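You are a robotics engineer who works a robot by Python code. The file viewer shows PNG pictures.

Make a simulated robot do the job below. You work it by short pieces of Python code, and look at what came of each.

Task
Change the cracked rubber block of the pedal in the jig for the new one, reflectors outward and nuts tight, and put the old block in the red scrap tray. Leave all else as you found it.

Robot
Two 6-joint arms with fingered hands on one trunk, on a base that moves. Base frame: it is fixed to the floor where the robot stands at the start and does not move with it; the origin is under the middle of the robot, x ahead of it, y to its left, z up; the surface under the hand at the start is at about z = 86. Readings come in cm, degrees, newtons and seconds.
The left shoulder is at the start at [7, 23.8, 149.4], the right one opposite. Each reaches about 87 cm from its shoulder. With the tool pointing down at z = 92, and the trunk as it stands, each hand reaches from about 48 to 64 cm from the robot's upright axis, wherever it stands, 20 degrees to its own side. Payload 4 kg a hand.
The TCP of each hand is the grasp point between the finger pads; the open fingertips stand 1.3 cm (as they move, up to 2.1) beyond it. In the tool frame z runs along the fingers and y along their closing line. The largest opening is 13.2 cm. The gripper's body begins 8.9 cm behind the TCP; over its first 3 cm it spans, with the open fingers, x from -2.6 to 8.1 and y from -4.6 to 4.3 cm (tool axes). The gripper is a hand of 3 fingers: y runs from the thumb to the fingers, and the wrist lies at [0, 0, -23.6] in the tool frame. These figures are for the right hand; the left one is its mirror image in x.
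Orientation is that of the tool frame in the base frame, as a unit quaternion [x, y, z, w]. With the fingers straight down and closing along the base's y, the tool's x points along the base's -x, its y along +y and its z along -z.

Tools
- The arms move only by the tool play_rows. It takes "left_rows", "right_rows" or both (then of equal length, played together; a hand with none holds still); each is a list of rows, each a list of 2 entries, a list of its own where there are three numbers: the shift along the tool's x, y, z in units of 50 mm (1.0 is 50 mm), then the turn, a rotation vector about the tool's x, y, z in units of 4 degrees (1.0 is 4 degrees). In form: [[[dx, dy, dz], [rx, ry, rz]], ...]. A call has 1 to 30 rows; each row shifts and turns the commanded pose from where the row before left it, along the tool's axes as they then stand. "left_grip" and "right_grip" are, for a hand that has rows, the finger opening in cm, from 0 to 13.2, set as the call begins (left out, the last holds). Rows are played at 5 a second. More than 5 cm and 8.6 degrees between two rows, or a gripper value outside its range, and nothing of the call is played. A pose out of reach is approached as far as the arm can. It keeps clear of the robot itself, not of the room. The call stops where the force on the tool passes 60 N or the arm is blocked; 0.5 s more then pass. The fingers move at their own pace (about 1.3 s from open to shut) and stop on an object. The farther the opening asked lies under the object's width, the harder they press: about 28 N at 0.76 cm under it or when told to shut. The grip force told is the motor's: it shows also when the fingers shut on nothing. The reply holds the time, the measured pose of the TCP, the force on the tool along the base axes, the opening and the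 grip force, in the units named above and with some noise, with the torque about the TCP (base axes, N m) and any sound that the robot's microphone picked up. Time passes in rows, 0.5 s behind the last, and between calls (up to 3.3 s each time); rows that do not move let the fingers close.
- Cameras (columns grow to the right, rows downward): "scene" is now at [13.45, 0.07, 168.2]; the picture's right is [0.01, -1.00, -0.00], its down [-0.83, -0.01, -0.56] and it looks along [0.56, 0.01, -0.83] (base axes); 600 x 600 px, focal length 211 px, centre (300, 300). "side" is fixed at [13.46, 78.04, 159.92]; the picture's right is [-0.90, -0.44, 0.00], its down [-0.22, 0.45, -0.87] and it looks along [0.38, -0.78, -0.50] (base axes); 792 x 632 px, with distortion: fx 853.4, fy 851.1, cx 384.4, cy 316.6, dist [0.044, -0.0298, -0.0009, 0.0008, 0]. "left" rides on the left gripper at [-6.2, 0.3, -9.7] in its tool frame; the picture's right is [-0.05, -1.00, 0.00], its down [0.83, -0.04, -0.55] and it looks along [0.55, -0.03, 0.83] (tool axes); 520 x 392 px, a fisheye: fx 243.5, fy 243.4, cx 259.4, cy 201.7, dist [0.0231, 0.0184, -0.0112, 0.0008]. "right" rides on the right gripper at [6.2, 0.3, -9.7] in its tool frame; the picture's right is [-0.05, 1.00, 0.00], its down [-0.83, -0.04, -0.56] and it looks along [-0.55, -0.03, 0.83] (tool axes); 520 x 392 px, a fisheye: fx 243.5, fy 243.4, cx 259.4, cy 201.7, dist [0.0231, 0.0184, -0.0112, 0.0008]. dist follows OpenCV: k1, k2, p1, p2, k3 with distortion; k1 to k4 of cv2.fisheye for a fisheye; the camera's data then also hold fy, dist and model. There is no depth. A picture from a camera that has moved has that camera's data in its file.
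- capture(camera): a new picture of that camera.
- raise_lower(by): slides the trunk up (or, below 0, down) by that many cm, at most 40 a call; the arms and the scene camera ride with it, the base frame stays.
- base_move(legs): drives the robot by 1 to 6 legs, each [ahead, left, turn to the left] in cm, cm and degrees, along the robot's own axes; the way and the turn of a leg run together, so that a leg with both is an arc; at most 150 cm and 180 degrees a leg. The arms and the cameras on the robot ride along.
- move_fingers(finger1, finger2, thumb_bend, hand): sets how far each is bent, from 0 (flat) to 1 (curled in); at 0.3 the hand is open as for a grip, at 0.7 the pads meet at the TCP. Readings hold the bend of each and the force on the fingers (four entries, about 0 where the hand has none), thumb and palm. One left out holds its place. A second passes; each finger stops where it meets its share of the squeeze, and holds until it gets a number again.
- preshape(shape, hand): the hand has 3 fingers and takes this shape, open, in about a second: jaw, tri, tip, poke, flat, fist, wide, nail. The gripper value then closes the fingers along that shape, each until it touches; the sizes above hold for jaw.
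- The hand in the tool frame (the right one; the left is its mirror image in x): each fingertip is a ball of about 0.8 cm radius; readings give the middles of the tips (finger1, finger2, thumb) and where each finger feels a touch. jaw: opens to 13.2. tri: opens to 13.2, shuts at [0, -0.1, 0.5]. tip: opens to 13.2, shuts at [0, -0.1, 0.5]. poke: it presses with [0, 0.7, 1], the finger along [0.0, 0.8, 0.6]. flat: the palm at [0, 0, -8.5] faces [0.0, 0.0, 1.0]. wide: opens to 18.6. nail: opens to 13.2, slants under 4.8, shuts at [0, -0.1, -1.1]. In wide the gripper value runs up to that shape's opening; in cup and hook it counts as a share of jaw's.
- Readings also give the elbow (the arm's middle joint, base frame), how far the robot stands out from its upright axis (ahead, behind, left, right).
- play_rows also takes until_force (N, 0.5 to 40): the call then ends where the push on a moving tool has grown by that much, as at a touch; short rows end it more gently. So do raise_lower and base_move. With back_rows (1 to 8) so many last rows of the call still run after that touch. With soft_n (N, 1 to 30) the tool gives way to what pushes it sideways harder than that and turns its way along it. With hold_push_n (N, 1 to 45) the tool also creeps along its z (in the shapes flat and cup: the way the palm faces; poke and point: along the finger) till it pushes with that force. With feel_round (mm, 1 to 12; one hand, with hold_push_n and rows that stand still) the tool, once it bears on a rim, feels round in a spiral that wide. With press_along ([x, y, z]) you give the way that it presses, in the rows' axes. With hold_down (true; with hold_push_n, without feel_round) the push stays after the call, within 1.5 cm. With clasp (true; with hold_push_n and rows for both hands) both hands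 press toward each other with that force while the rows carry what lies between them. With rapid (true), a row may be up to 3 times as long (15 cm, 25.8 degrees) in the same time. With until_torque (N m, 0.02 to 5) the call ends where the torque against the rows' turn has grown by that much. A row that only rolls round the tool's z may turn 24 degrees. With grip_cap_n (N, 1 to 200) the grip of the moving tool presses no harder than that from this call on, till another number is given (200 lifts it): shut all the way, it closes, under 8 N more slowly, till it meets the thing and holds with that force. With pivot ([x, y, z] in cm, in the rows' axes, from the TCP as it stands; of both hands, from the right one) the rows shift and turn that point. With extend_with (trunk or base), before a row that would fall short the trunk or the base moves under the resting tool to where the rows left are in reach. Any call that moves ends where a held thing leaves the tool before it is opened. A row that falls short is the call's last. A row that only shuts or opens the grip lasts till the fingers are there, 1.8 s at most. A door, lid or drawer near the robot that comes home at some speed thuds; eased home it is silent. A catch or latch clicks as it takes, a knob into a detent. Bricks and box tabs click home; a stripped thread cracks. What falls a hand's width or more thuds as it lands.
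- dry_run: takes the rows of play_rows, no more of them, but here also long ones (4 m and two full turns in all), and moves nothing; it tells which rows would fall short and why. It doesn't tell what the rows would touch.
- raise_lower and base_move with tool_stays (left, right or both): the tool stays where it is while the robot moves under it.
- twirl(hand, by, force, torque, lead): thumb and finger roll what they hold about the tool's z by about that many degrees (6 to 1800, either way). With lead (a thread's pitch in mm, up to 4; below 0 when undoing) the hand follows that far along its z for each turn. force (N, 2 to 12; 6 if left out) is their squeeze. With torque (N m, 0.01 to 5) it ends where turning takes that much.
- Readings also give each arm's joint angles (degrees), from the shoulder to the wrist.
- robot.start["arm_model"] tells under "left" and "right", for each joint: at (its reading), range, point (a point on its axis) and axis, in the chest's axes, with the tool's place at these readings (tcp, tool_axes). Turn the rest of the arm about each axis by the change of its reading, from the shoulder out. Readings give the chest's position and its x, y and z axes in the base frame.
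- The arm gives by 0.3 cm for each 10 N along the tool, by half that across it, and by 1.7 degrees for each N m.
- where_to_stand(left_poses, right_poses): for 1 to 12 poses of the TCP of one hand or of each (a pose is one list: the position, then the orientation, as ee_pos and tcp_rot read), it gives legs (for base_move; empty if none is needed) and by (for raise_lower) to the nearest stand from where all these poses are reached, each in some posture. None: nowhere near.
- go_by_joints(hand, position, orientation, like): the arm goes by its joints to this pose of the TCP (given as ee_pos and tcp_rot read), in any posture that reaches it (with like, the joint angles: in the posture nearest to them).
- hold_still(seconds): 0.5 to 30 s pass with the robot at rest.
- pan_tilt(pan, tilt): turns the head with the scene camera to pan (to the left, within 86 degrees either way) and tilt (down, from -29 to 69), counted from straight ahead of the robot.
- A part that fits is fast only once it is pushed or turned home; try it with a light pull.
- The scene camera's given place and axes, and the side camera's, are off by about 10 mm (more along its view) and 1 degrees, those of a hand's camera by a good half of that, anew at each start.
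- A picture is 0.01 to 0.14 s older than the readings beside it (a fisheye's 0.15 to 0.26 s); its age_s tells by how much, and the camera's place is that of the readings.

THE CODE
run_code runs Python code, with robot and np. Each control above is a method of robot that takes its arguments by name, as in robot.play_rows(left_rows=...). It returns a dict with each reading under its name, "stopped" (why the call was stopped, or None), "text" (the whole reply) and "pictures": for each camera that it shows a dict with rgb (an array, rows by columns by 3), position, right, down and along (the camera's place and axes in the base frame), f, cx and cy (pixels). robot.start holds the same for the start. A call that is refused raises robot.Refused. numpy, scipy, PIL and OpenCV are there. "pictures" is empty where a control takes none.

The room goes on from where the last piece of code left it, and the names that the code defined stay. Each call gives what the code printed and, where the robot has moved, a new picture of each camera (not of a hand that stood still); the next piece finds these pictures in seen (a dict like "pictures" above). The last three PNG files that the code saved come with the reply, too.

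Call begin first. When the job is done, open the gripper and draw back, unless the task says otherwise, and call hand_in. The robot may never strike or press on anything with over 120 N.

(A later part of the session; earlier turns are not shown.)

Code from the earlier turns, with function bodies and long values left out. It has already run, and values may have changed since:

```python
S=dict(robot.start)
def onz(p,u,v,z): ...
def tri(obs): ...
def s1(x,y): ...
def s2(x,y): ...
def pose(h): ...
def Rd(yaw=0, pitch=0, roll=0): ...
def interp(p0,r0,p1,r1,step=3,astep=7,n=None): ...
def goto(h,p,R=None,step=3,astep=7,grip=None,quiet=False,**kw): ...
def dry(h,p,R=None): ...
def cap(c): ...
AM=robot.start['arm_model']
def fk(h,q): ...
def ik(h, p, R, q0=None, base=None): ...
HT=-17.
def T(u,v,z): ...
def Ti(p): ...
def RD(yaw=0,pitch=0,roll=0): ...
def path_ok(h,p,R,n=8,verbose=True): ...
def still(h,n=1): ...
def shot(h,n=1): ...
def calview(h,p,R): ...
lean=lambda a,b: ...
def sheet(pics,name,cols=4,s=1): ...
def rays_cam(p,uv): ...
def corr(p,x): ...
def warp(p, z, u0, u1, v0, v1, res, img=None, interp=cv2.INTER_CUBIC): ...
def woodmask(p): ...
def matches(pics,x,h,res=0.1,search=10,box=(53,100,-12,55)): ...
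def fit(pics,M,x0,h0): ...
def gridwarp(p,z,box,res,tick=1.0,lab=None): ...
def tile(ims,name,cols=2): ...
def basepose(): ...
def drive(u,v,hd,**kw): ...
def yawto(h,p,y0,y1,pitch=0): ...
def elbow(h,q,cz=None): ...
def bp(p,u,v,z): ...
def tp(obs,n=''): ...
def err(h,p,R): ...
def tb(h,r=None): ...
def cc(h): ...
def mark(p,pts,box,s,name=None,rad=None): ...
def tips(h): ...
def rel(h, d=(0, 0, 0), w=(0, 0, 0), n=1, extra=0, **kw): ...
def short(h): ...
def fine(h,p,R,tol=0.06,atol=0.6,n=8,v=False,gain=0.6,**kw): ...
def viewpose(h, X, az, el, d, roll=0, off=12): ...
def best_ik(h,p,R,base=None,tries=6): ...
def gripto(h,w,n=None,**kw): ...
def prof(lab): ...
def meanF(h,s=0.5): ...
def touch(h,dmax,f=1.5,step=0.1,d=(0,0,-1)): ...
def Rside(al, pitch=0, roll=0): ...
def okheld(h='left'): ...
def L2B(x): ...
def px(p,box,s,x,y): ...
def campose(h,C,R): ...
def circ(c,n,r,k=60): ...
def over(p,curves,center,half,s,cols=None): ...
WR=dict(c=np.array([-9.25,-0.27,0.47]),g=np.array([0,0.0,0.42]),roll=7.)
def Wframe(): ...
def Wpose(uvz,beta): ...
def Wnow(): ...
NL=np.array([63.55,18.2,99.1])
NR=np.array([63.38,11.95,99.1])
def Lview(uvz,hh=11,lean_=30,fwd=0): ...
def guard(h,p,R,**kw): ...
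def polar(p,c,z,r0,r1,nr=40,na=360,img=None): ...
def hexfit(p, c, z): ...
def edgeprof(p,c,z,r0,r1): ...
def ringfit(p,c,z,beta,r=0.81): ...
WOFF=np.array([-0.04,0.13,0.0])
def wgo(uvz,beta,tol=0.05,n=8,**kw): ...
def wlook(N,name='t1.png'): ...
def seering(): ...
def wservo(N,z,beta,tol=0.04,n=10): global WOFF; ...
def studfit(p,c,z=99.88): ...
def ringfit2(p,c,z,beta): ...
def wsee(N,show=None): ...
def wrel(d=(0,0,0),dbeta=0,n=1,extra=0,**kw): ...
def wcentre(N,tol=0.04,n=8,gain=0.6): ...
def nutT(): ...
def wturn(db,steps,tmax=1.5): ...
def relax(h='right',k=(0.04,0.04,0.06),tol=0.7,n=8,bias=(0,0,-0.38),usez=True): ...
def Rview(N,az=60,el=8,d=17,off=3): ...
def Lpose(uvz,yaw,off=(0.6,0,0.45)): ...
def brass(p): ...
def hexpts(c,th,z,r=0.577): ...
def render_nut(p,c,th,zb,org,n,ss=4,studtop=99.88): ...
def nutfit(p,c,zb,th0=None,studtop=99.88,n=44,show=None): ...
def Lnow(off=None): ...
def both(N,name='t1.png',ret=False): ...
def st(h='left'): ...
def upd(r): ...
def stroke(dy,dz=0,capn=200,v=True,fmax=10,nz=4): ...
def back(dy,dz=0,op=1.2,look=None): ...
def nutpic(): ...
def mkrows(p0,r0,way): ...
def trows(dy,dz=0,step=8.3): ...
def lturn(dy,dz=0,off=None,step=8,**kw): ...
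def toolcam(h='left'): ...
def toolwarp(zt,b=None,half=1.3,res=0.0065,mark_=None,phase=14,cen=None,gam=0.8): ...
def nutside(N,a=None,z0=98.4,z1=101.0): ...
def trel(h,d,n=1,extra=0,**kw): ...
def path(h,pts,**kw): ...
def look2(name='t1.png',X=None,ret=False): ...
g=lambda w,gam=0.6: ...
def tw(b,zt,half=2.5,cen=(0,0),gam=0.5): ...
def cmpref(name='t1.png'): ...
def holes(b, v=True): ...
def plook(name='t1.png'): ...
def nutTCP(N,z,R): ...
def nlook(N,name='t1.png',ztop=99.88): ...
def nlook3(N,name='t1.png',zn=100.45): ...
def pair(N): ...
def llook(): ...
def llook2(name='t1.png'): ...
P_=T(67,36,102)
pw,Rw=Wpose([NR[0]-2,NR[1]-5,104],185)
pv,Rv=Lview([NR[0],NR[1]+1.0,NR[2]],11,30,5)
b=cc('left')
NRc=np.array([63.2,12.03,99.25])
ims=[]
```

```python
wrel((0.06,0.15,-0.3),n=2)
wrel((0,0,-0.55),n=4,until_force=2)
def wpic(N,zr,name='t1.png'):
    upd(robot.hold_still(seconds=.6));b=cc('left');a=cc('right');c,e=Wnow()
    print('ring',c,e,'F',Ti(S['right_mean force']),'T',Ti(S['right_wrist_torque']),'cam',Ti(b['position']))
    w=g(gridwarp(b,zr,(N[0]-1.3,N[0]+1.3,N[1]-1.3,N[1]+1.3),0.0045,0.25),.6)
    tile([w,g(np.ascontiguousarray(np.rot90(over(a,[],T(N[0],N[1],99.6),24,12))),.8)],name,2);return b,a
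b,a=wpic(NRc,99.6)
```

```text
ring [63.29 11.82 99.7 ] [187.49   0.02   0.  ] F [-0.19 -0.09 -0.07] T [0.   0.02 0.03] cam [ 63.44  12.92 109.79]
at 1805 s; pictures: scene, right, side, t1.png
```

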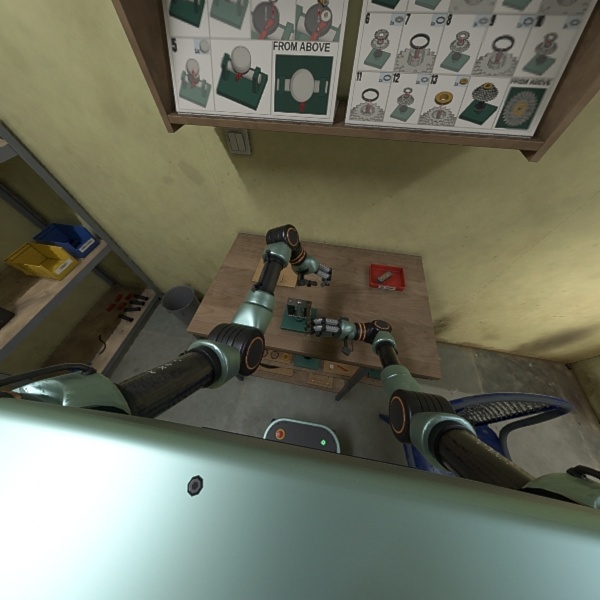

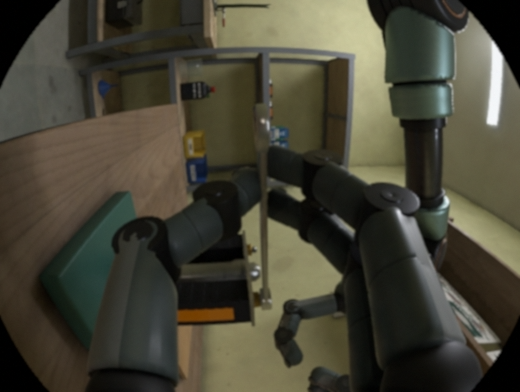

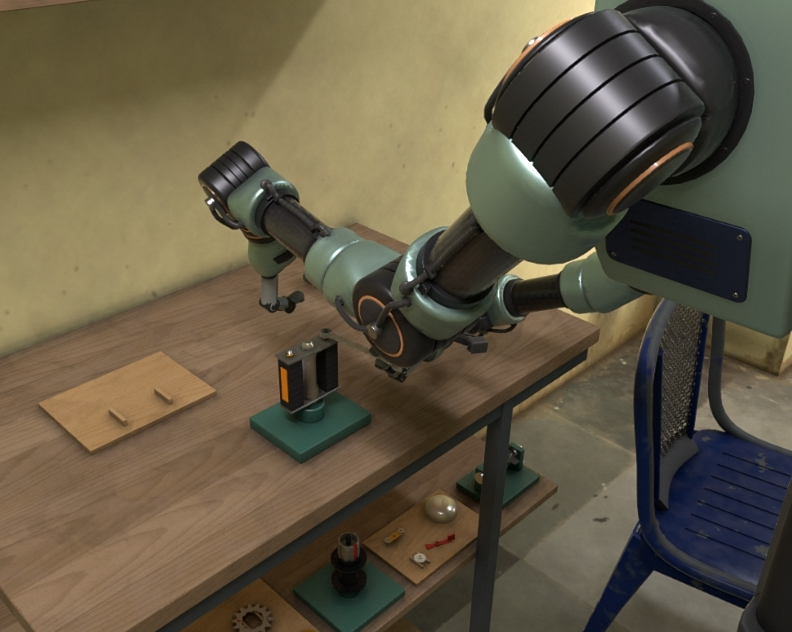

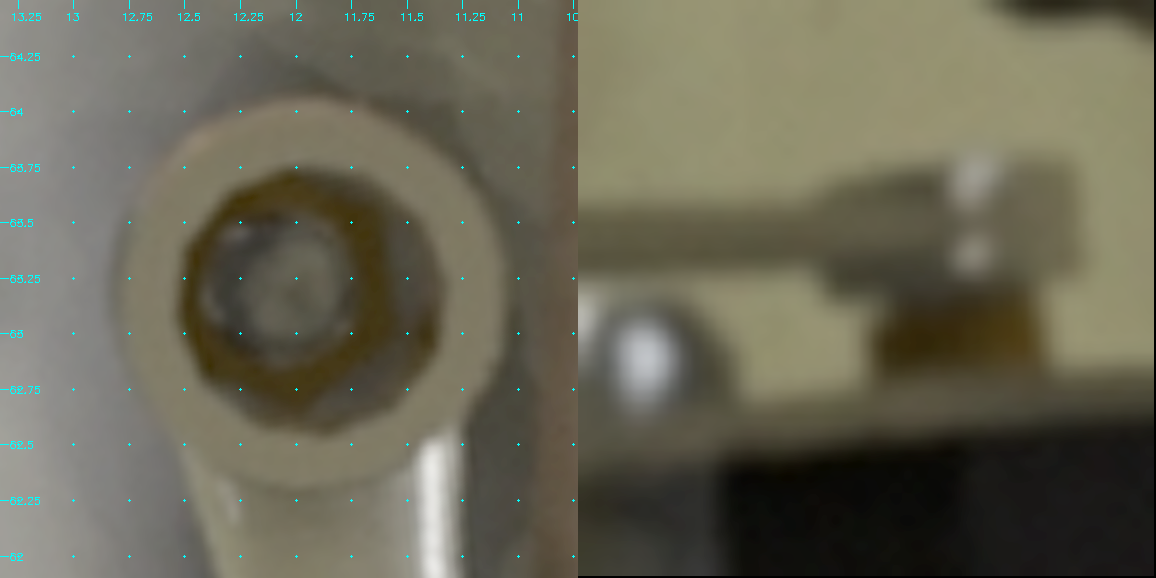

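```python
wrel((0.04,0.10,0.03),dbeta=-1,n=1)
for i in range(3):
    r=wrel((0,0,-0.16),n=2,until_force=1.5)
    t,F,Tq=nutT();print(Wnow(),t,F,Tq,r['stopped'])
    if r['stopped'] or F[2]>0.8:break
b,a=wpic(NRc,99.6)
```

```text
(array([63.36, 11.94, 99.5 ]), array([186.53,  -0.06,  -0.18])) 0.011 [-0.19 -0.04 -0.5 ] [0.02 0.02 0.01] None
(array([63.28, 12.  , 99.36]), array([186.52,  -0.05,  -0.1 ])) 0.026 [-0.14 -0.09  0.31] [ 0.04 -0.05  0.02] None
(array([63.3 , 12.02, 99.33]), array([186.6 ,   0.04,  -0.02])) -0.004 [-0.05 -0.08  0.38] [ 0.04 -0.07 -0.01] None
ring [63.3  12.02 99.33] [186.6    0.04  -0.02] F [ 0.01 -0.52  0.31] T [ 0.04 -0.02 -0.04] cam [ 63.44  12.91 109.79]
at 1811 s; pictures: scene, right, side, t1.png
```

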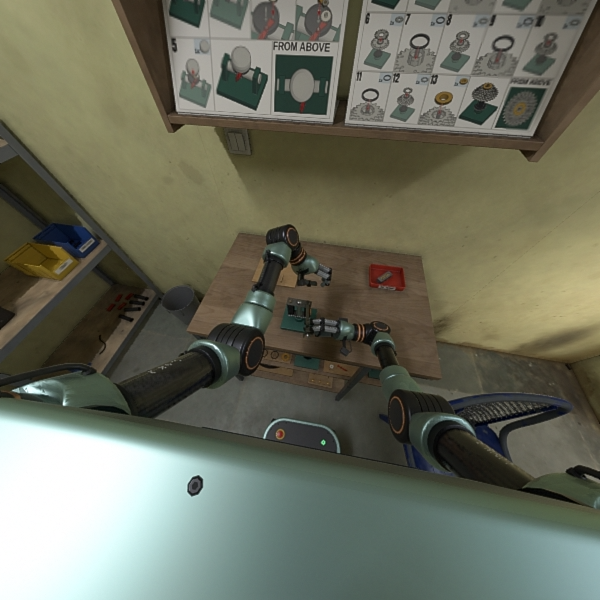

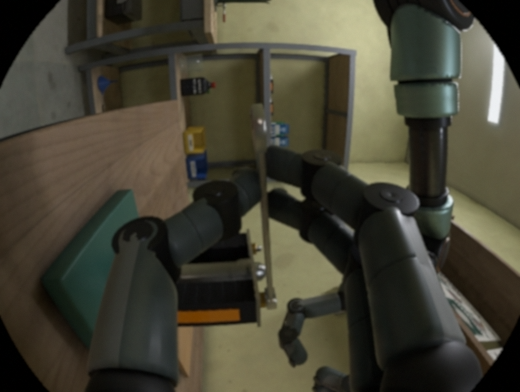

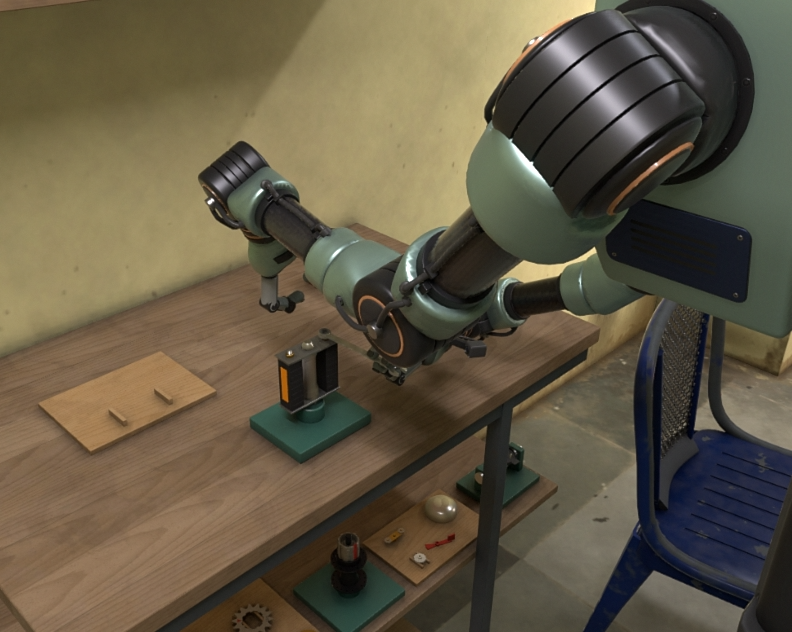

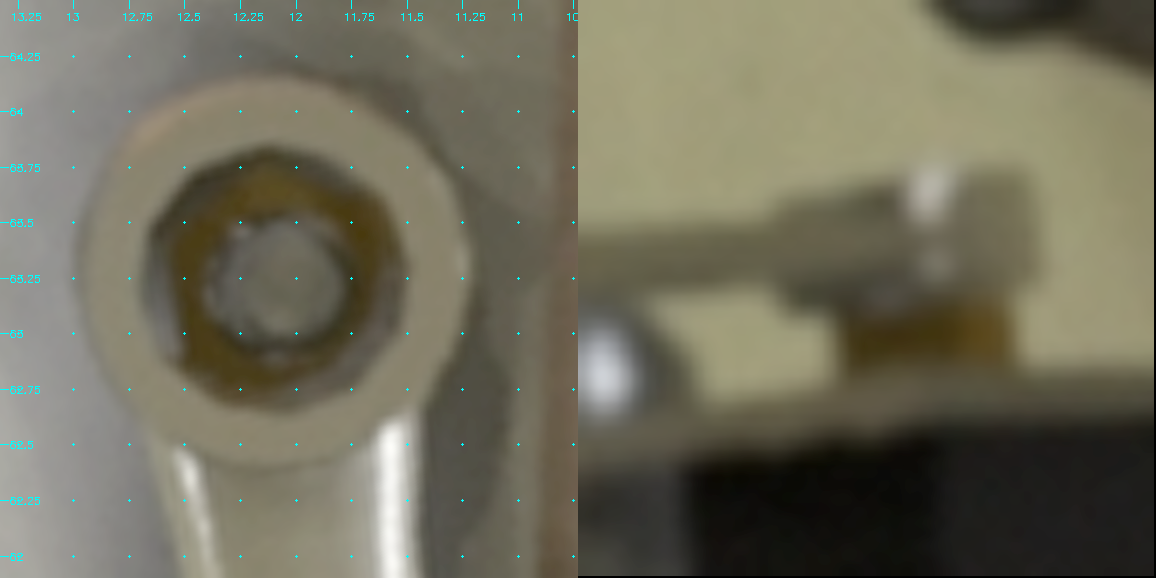

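```python
wrel((-0.06,-0.06,0),n=1)
wrel(dbeta=2,n=1);wrel(dbeta=-2,n=1)
b,a=wpic(NRc,99.6)
```

```text
ring [63.34 12.06 99.16] [186.79  -0.29  -0.15] F [-0.9  -0.21  0.03] T [ 0.01 -0.03  0.  ] cam [ 63.43  12.9  109.8 ]
at 1813 s; pictures: scene, side, t1.png
```

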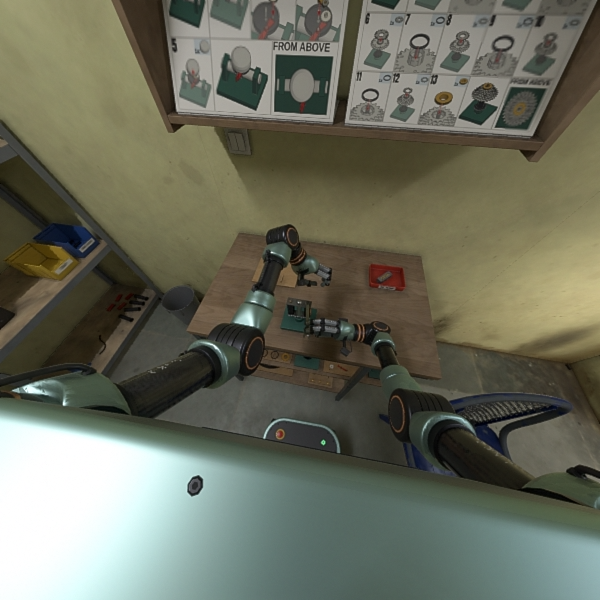

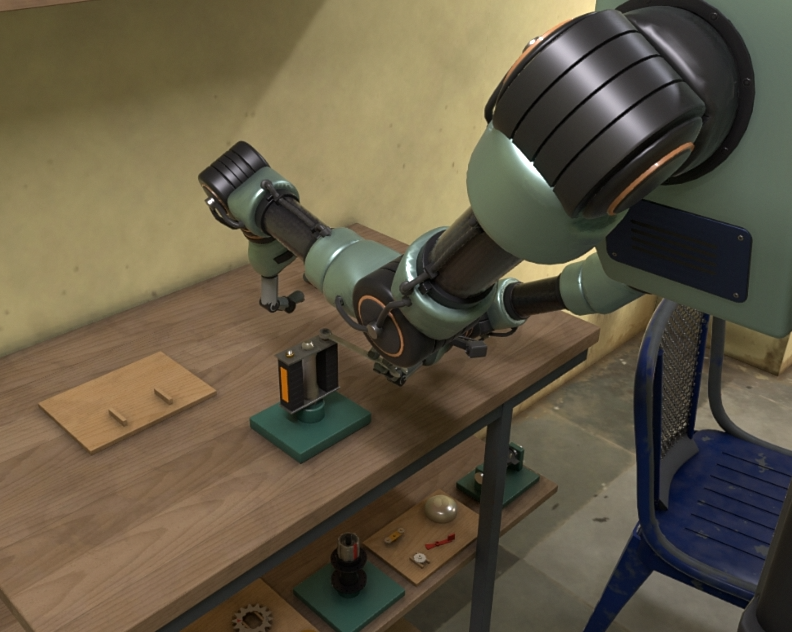

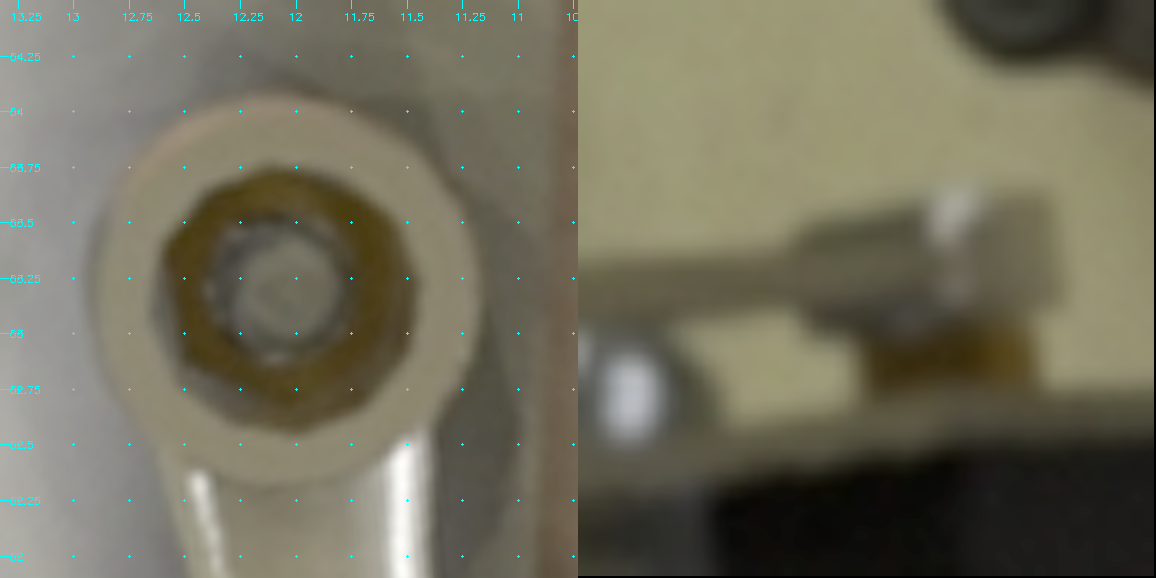

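```python
wrel((-0.03,-0.01,0),n=1)
for db in (3,-3,-3,3):
    wrel(dbeta=db,n=2);t,F,Tq=nutT();print(Wnow()[1][0].round(1),t,F,Tq)
b,a=wpic(NRc,99.6)
```

```text
189.7 0.013 [-0.19 -0.4  -0.2 ] [-0.    0.01 -0.02]
186.6 0.005 [-0.09  0.03 -0.29] [ 0.02 -0.02  0.01]
183.9 -0.027 [ 1.64  0.26 -0.31] [ 0.03 -0.01 -0.02]
186.6 0.017 [ 0.08 -0.17 -0.52] [-0.03  0.01  0.  ]
ring [63.35 12.   99.19] [186.63  -0.44   0.02] F [ 0.31  0.2  -0.58] T [-0.   -0.03 -0.01] cam [ 63.44  12.91 109.79]
at 1820 s; pictures: scene, side, t1.png
```

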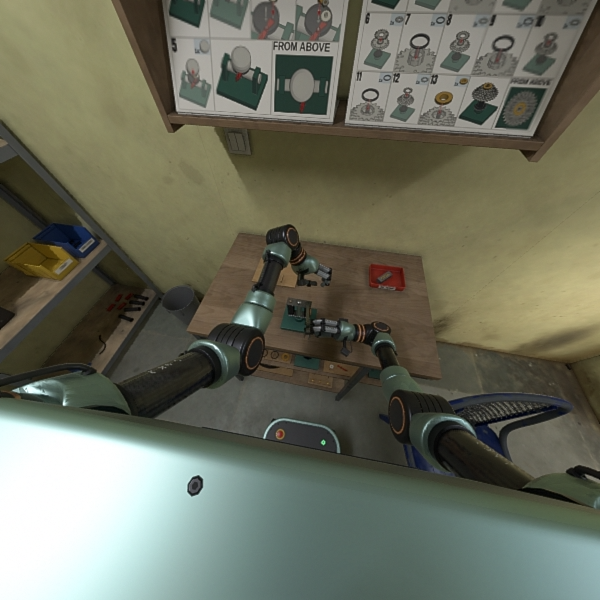

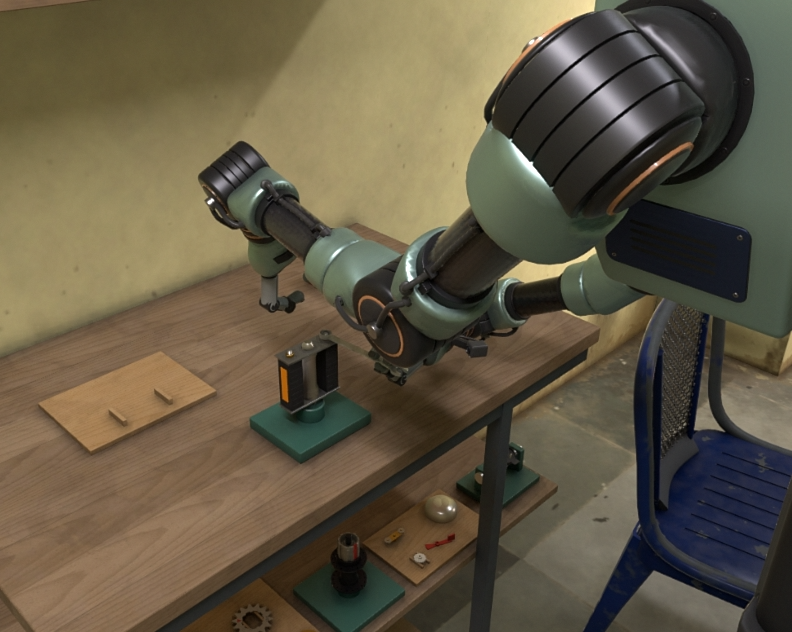

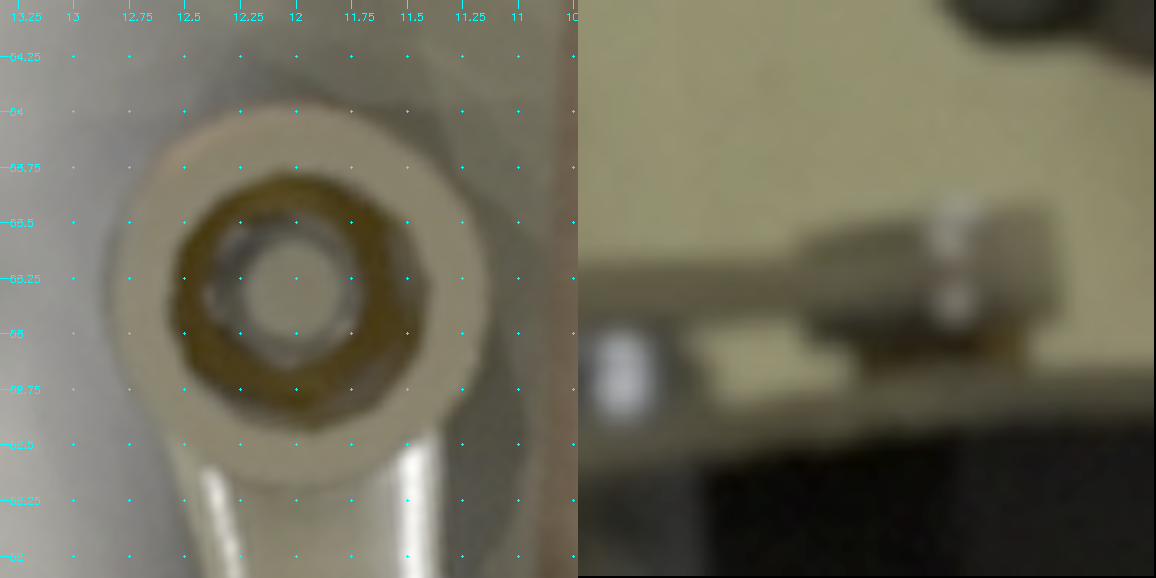

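```python
wrel((0.01,0,-0.15),n=2)
b0=cc('left')
wturn(-3,6,tmax=0.35)
b,a=wpic(NRc,99.6)
tile([gridwarp(x,99.0,(61,66,9.5,20.5),0.0125,tick=.5) for x in (b0,b)],'t2.png',1)
```

```text
beta 183.7 Tnut 0.021 F [ 0.25 -0.09 -0.64] T [-0.02 -0.02  0.01] w 0.09 []
  beta 180.6 Tnut 0.126 F [-0.08 -1.47  0.35] T [ 0.01 -0.05 -0.01] w 0.09 []
  beta 177.7 Tnut 0.202 F [ 0.07 -2.06 -0.26] T [-0.02  0.    0.01] w 0.09 []
  beta 174.6 Tnut 0.165 F [ 0.79 -2.03 -0.63] T [ 0.02 -0.01 -0.02] w 0.09 []
  beta 171.6 Tnut 0.184 F [ 0.6  -1.94 -0.77] T [ 0.01 -0.03  0.01] w 0.09 []
  beta 168.4 Tnut 0.253 F [ 0.84 -2.35 -0.06] T [-0.01 -0.01  0.05] w 0.09 []
ring [63.3  11.72 99.01] [168.4   -0.46  -0.18] F [ 0.77 -2.4  -0.51] T [-0.02 -0.01  0.07] cam [ 63.44  12.88 109.79]
at 1829 s; pictures: scene, right, side, t1.png, t2.png
```

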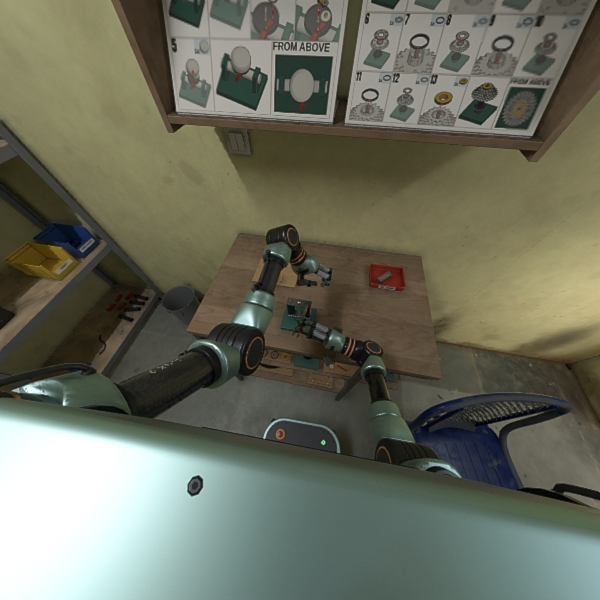

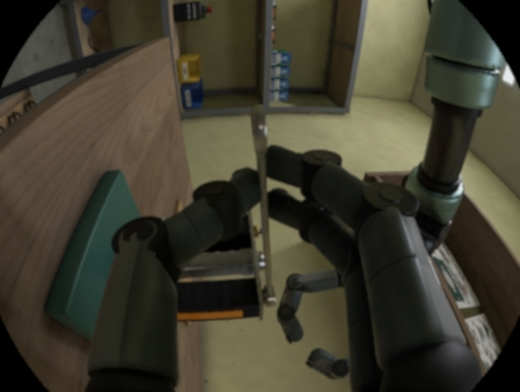

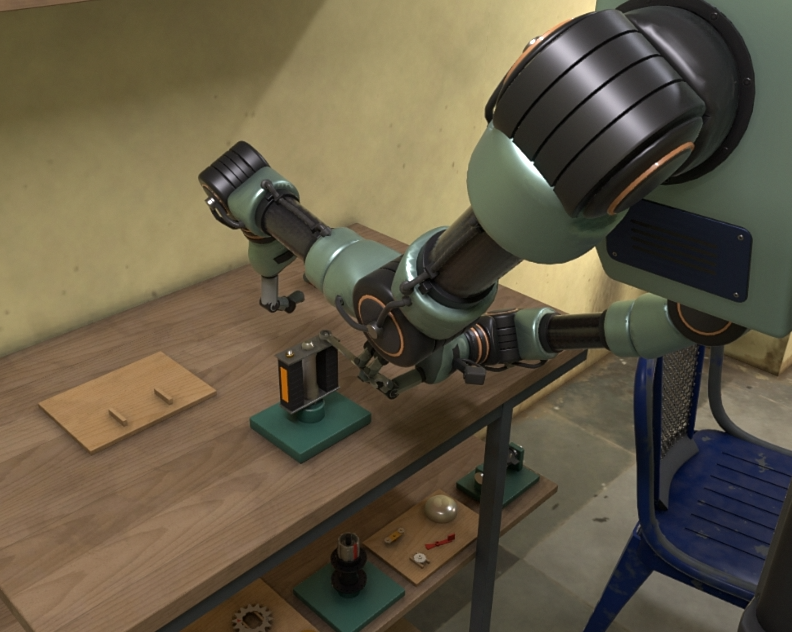

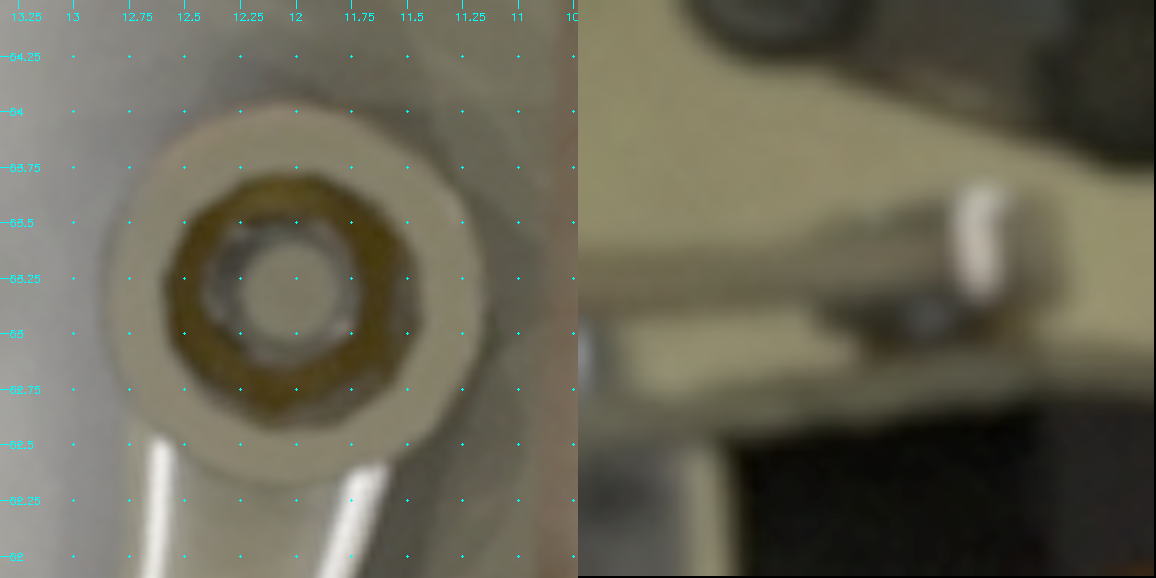

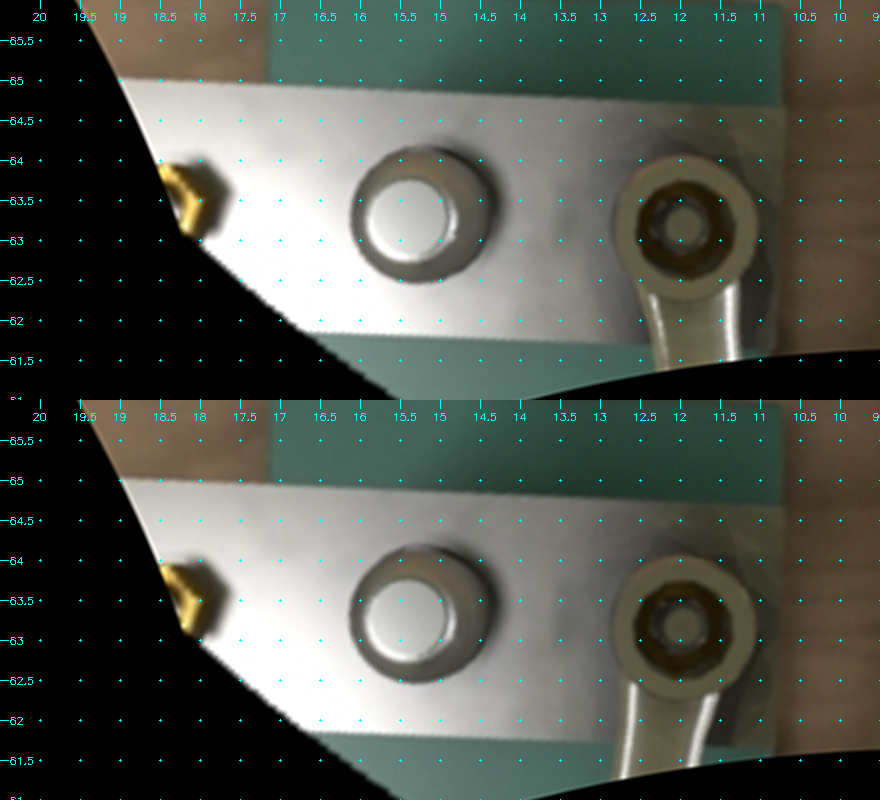

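```python
print(AM['right']['range'])
for N in (NRc,[63.4,18.2,99.2]):
  for base in [(10,8),(8,10),(8,14),(6,12),(10,14),(8,18)]:
    bx=T(base[0],base[1],0);out=[]
    for be in [150,160,170,180,195,205,215]:
        q,e=ik('right',*Wpose([N[0],N[1],99.2],be),base=(bx[0],bx[1],HT,143.5))
        out.append('%d:(%d,%d,%d,%d)%s'%(be,q[1],q[3],q[4],q[5],'' if e<0.2 else 'X'))
    print(N[1],base,' '.join(out))
```

```text
[[-66.0, 170.0], [-23.0, 147.0], [0.0, 0.0], [2.0, 144.0], [-164.0, 164.0], [-115.0, 115.0], [-172.0, 172.0]]
12.03 (10, 8) 150:(-14,70,97,-61) 160:(-10,66,96,-70) 170:(-6,59,95,-80) 180:(-4,49,93,-90) 195:(-1,10,85,-102)X 205:(-1,10,78,-107)X 215:(0,10,72,-111)X
12.03 (8, 10) 150:(-12,67,100,-62) 160:(-7,63,98,-71) 170:(-4,55,97,-81) 180:(-1,42,95,-91) 195:(0,10,85,-103)X 205:(0,10,79,-107)X 215:(0,10,73,-111)X
12.03 (8, 14) 150:(-7,69,103,-63) 160:(-3,64,102,-73) 170:(0,55,100,-83) 180:(2,42,97,-94) 195:(3,10,86,-106)X 205:(4,10,79,-110)X 215:(4,10,73,-114)X
12.03 (6, 12) 150:(-9,65,102,-62) 160:(-5,59,101,-72) 170:(-1,49,99,-82) 180:(0,32,96,-93) 195:(1,10,85,-102)X 205:(2,10,79,-107)X 215:(2,10,73,-110)X
12.03 (10, 14) 150:(-7,73,103,-63) 160:(-3,68,102,-73) 170:(0,61,100,-83) 180:(2,49,98,-94) 195:(3,10,85,-108)X 205:(4,10,79,-112)X 215:(4,9,72,-114)X
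12.03 (8, 18) 150:(-2,70,107,-64) 160:(1,64,106,-75) 170:(4,55,104,-86) 180:(6,40,100,-97) 195:(7,10,86,-109)X 205:(7,10,80,-113)X 215:(7,7,72,-114)X
18.2 (10, 8) 150:(-21,63,94,-58) 160:(-17,61,91,-67) 170:(-13,55,90,-76) 180:(-10,44,89,-85) 195:(-7,10,84,-96)X 205:(-6,10,78,-101)X 215:(-6,10,72,-105)X
18.2 (8, 10) 150:(-18,61,96,-59) 160:(-14,58,94,-68) 170:(-10,51,92,-77) 180:(-7,37,91,-87) 195:(-5,10,84,-97)X 205:(-4,10,78,-101)X 215:(-4,10,73,-105)X
18.2 (8, 14) 150:(-14,65,98,-61) 160:(-10,61,96,-70) 170:(-6,53,95,-80) 180:(-4,40,93,-90) 195:(-1,10,85,-100)X 205:(-1,10,79,-105)X 215:(0,10,73,-109)X
18.2 (6, 12) 150:(-16,59,98,-59) 160:(-11,55,96,-68) 170:(-8,46,95,-78) 180:(-5,27,93,-88) 195:(-3,10,85,-97)X 205:(-2,10,79,-101)X 215:(-2,10,73,-105)X
18.2 (10, 14) 150:(-15,69,97,-61) 160:(-10,65,96,-70) 170:(-6,59,94,-80) 180:(-4,48,93,-90) 195:(-2,10,85,-102)X 205:(-1,10,78,-106)X 215:(-1,10,72,-110)X
18.2 (8, 18) 150:(-9,68,101,-62) 160:(-5,63,100,-72) 170:(-2,55,99,-82) 180:(0,41,96,-93) 195:(1,10,85,-104)X 205:(2,10,79,-108)X 215:(2,10,73,-112)X
at 1829 s; pictures: none, as the robot has not moved
```

```python
for N in (NRc,[63.4,18.2,99.2]):
  for base in [(10,8,140),(8,8,139),(6,8,137),(6,10,137),(8,14,139),(6,14,137),(6,16,137)]:
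    bx=T(base[0],base[1],0);out=[];bb=(bx[0],bx[1],HT,base[2])
    for be in [160,170,195,200,205]:
        q,e=ik('right',*Wpose([N[0],N[1],99.2],be),base=bb)
        out.append('%d:(%d,%d,%d)%s'%(be,q[1],q[3],q[5],'' if e<0.2 else 'X'))
    q,e=ik('left',*Lview([N[0],N[1]+1,99.1],11,30,5),base=bb)
    print(N[1],base,' '.join(out),'| L',q[[1,3,5]].round(),round(e,1))
```

```text
12.03 (10, 8, 140) 160:(-11,76,-70) 170:(-7,70,-79) 195:(-2,39,-104) 200:(-1,22,-108) 205:(-1,10,-110)X | L [-14.  69. -97.] 0.0
12.03 (8, 8, 139) 160:(-11,75,-69) 170:(-7,69,-79) 195:(-2,33,-104) 200:(-1,10,-107)X 205:(-1,10,-109)X | L [-14.  63. -95.] 0.0
12.03 (6, 8, 137) 160:(-11,76,-69) 170:(-7,69,-79) 195:(-2,31,-104) 200:(-1,10,-107)X 205:(-1,10,-109)X | L [-13.  57. -94.] 0.0
12.03 (6, 10, 137) 160:(-9,77,-69) 170:(-4,70,-79) 195:(0,31,-106) 200:(0,10,-109)X 205:(0,10,-111)X | L [-15.  55. -93.] 0.0
12.03 (8, 14, 139) 160:(-3,77,-71) 170:(0,70,-82) 195:(3,32,-109) 200:(3,10,-112)X 205:(3,10,-114)X | L [-20.  56. -90.] 0.0
12.03 (6, 14, 137) 160:(-3,78,-70) 170:(0,71,-81) 195:(3,30,-109) 200:(3,10,-112)X 205:(3,10,-114)X | L [-19.  50. -89.] 0.0
12.03 (6, 16, 137) 160:(0,78,-71) 170:(2,70,-82) 195:(5,29,-110) 200:(5,10,-114)X 205:(5,6,-114)X | L [-20.  46. -87.] 0.0
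18.2 (10, 8, 140) 160:(-19,71,-67) 170:(-14,66,-76) 195:(-8,33,-99) 200:(-7,10,-102) 205:(-7,10,-104)X | L [  -7.   72. -100.] 0.0
18.2 (8, 8, 139) 160:(-18,70,-67) 170:(-14,64,-76) 195:(-7,25,-99) 200:(-7,10,-101)X 205:(-6,10,-103)X | L [ -6.  66. -98.] 0.0
18.2 (6, 8, 137) 160:(-19,71,-66) 170:(-14,65,-76) 195:(-7,23,-99) 200:(-7,10,-101)X 205:(-6,10,-103)X | L [ -6.  60. -98.] 0.0
18.2 (6, 10, 137) 160:(-16,73,-67) 170:(-12,67,-77) 195:(-5,26,-100) 200:(-5,10,-103)X 205:(-5,10,-105)X | L [ -8.  59. -97.] 0.0
18.2 (8, 14, 139) 160:(-11,75,-69) 170:(-7,68,-79) 195:(-2,31,-104) 200:(-1,10,-107)X 205:(-1,10,-109)X | L [-13.  62. -95.] 0.0
18.2 (6, 14, 137) 160:(-11,76,-69) 170:(-7,69,-78) 195:(-2,29,-104) 200:(-1,10,-107)X 205:(-1,10,-109)X | L [-13.  56. -94.] 0.0
18.2 (6, 16, 137) 160:(-9,77,-69) 170:(-5,70,-79) 195:(0,30,-105) 200:(0,10,-109)X 205:(0,10,-111)X | L [-15.  54. -92.] 0.0
at 1829 s; pictures: none, as the robot has not moved
```

```python
def nutT2(s=1.5,h='right'):
    r=upd(robot.hold_still(seconds=s));F=np.array(S['right_mean force']);Ts=[S['right_wrist_torque'][2]]
    for i in range(2):upd(robot.hold_still(seconds=.5));Ts.append(S['right_wrist_torque'][2])
    p0,r0=pose('right');arm=-r0.apply(WR['c'])/100
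    return round(float(np.mean(Ts)+np.cross(arm,F)[2]),3),Ti(F).round(2)
print(nutT2())
for i in range(2):
    r=wrel(dbeta=-2.5,n=2);print(Wnow(),nutT2(),S['right_joint angles'])
b,a=wpic(NRc,99.6)
```

```text
(0.267, array([ 0.79, -2.74, -0.29]))
(array([63.32, 11.75, 99.19]), array([166.09,  -0.17,  -0.18])) (0.192, array([ 0.1 , -1.91,  0.02])) [1.9, -8.2, 0.0, 63.3, 95.5, -76.7, -120.4]
(array([63.28, 11.8 , 99.06]), array([163.73,  -0.17,  -0.28])) (0.265, array([-0.75, -2.31, -0.27])) [0.4, -9.2, 0.0, 64.8, 95.7, -74.4, -121.0]
ring [63.14 11.86 99.14] [163.57  -0.18  -0.28] F [-1.12 -2.46  0.3 ] T [0.   0.03 0.06] cam [ 63.42  12.88 109.8 ]
at 1839 s; pictures: scene, right, side, t1.png
```

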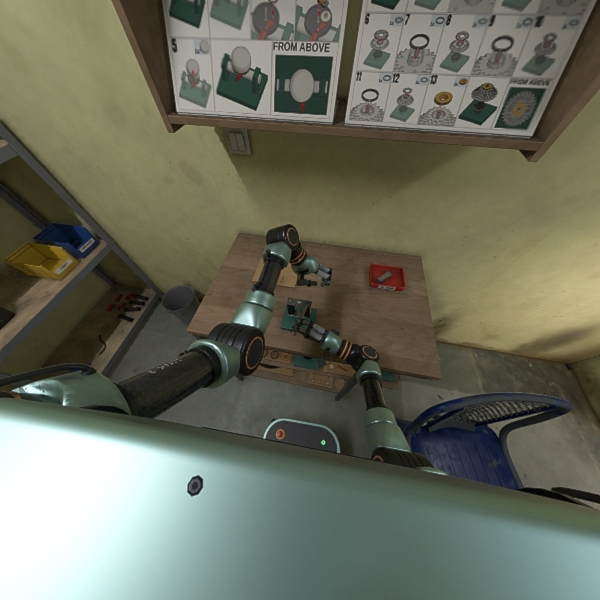

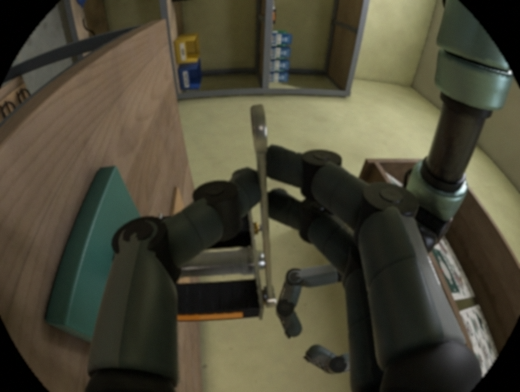

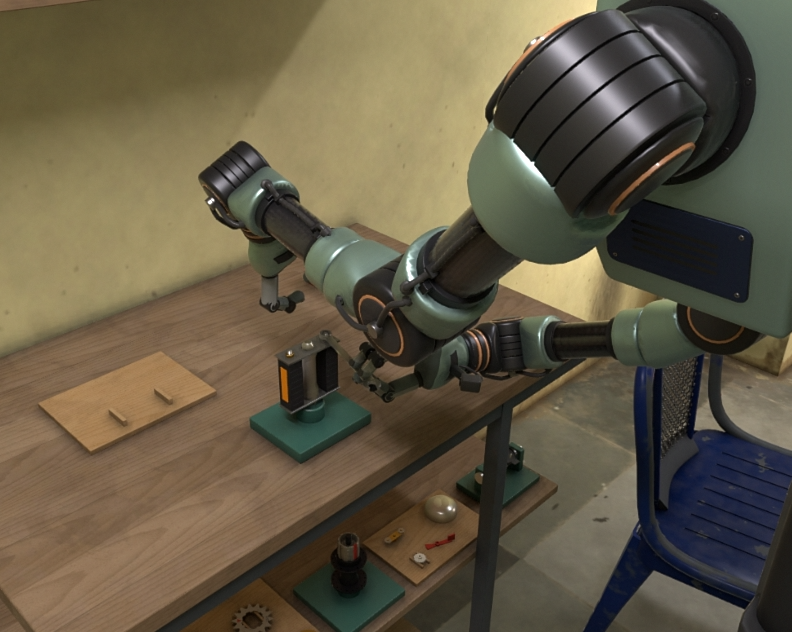

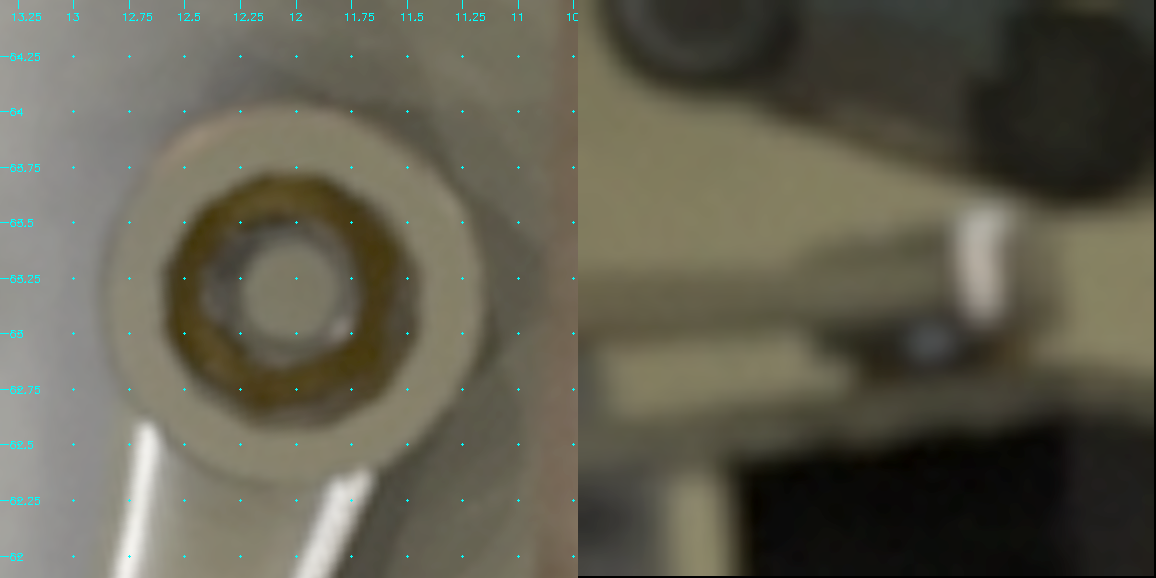

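```python
def unbite(up=1.3):
    wrel(dbeta=4.5,n=2)
    relax(usez=False,tol=0.6,n=5)
    for dz,db in ((0.25,0.8),(0.25,-0.8),(0.25,0)):
        r=wrel((0,0,dz),dbeta=db,n=2,until_force=3)
        if r['stopped']:return False
    t,F,Tq=nutT();print('  lifted',t,F,Tq)
    if F[2]<-1.2:return False
    if up>0.75:wrel((0,0,up-0.75),n=2,until_force=3)
    return True
ok=unbite(2.0);print(ok)
if ok:
    wrel((0,0,0),dbeta=12,n=3)
    r=upd(robot.raise_lower(by=-3.5,tool_stays='both'));print(r['stopped'],S['chest position'])
    print(Wnow(),S['right_joint angles'],S['left_joint angles'],Ti(S['left_elbow']),Ti(S['right_elbow']))
    wrel((0,-2.2,0),n=3)
    upd(robot.hold_still(seconds=.6));b=cc('left');print(hexfit(b,NRc,99.48))
    tile([g(gridwarp(b,99.48,(NRc[0]-1.3,NRc[0]+1.3,NRc[1]-1.3,NRc[1]+1.3),0.0045,0.25),.7)],'t1.png',1)
```

```text
relax F [0.52 0.23 0.  ]
  lifted -0.015 [-0.14  0.07 -0.52] [ 0.01 -0.01 -0.01]
True
None [11.9, 4.4, 140.29]
(array([ 63.28,  12.05, 101.01]), array([180.  ,  -0.29,  -0.2 ])) [7.4, -5.1, 0.0, 68.0, 92.2, -89.6, -107.7] [35.7, -14.0, 0.0, 69.7, 18.2, -96.8, -80.5] [ 37.22  23.98 116.89] [ 23.82 -13.09 108.82]
(array([63.25, 11.95]), np.float64(-7.8), np.float64(0.019), np.float64(0.611))
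at 1848 s; pictures: scene, right, side, t1.png
```

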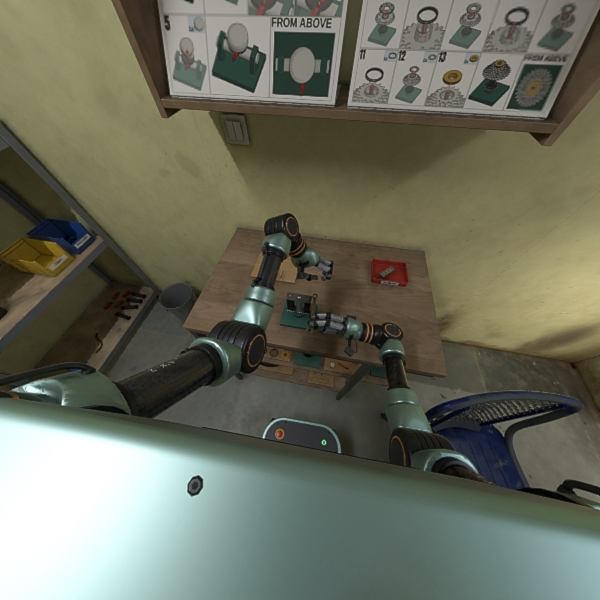

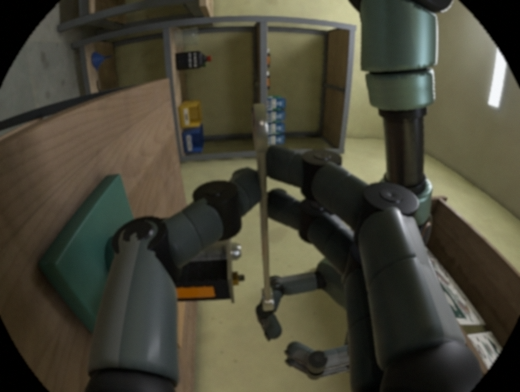

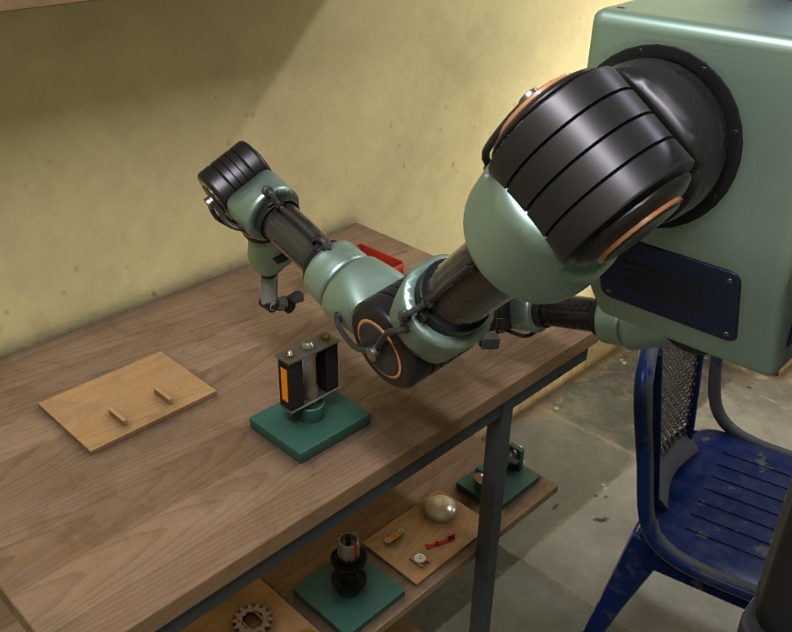

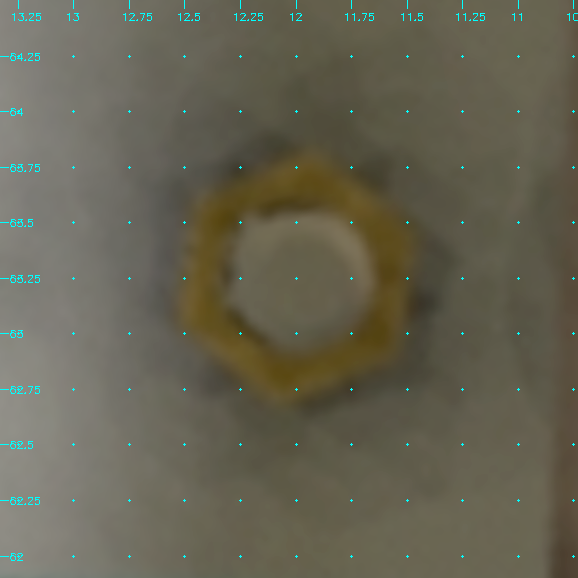

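```python
pv,Rv=Lview([NRc[0]+.2,NRc[1]+1.0,99.1],11,40,5)
bx=T(10,10,0);bb=(bx[0],bx[1],HT,137.3)
print(ik('left',pv,Rv,base=bb))
for be in (162,180,203):print(ik('right',*Wpose([63.3,12,99.2],be),base=bb))
wrel((0,0,1),n=1)
guard('left',pv,Rv,quiet=True)
r=upd(robot.raise_lower(by=-3,tool_stays='both'));print(r['stopped'],S['chest position'])
r=upd(robot.base_move(legs=[[0,2.0,0]],tool_stays='both'));print(r['stopped'],basepose())
print(Wnow(),S['right_joint angles'],S['left_joint angles'],Ti(S['left_elbow']),Ti(S['right_elbow']))
wgo([NRc[0],NRc[1],101.5],201,tol=0.15)
wgo([NRc[0]+.05,NRc[1]+.1,100.5],201,tol=0.08)
print(S['right_joint angles'])
b,a=wpic(NRc,99.6)
```

```text
(array([ 37.37, -14.55,   0.  ,  69.05,  27.53, -95.95, -78.16]), np.float64(1.6447603687646234e-11))
(array([  -5.33,   -8.83,    0.  ,   83.37,   92.3 ,  -72.73, -107.69]), np.float64(5.5842848728738256e-11))
(array([   7.39,   -2.33,    0.  ,   69.9 ,   94.75,  -90.44, -105.62]), np.float64(7.88375297464605e-14))
(array([  32.81,   -0.07,    0.  ,   32.42,   86.96, -113.47, -116.87]), np.float64(6.254765838455486e-13))
None [11.72, 4.47, 137.04]
None (np.float64(9.79969859461326), np.float64(9.845349534411408), -0.1999999999999993)
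(array([ 63.32,   9.57, 101.83]), array([179.9 ,  -0.07,  -0.32])) [5.2, 0.1, 0.0, 78.6, 97.3, -90.5, -99.2] [36.7, -14.7, 0.0, 71.3, 27.3, -97.2, -77.9] [ 37.65  25.32 114.03] [ 22.78 -13.91 105.23]
ring [ 63.25  12.05 101.56] [200.92  -0.23   0.13] tries 0
ring [ 63.25  12.1  100.47] [200.9    0.09   0.07] tries 0
[25.5, -0.3, 0.0, 48.3, 90.7, -111.5, -108.1]
ring [ 63.27  11.93 100.48] [200.9    0.09   0.14] F [-0.01 -0.11 -0.06] T [0.   0.   0.02] cam [ 63.4   12.58 109.8 ]
at 1856 s; pictures: scene, right, left, side, t1.png
```

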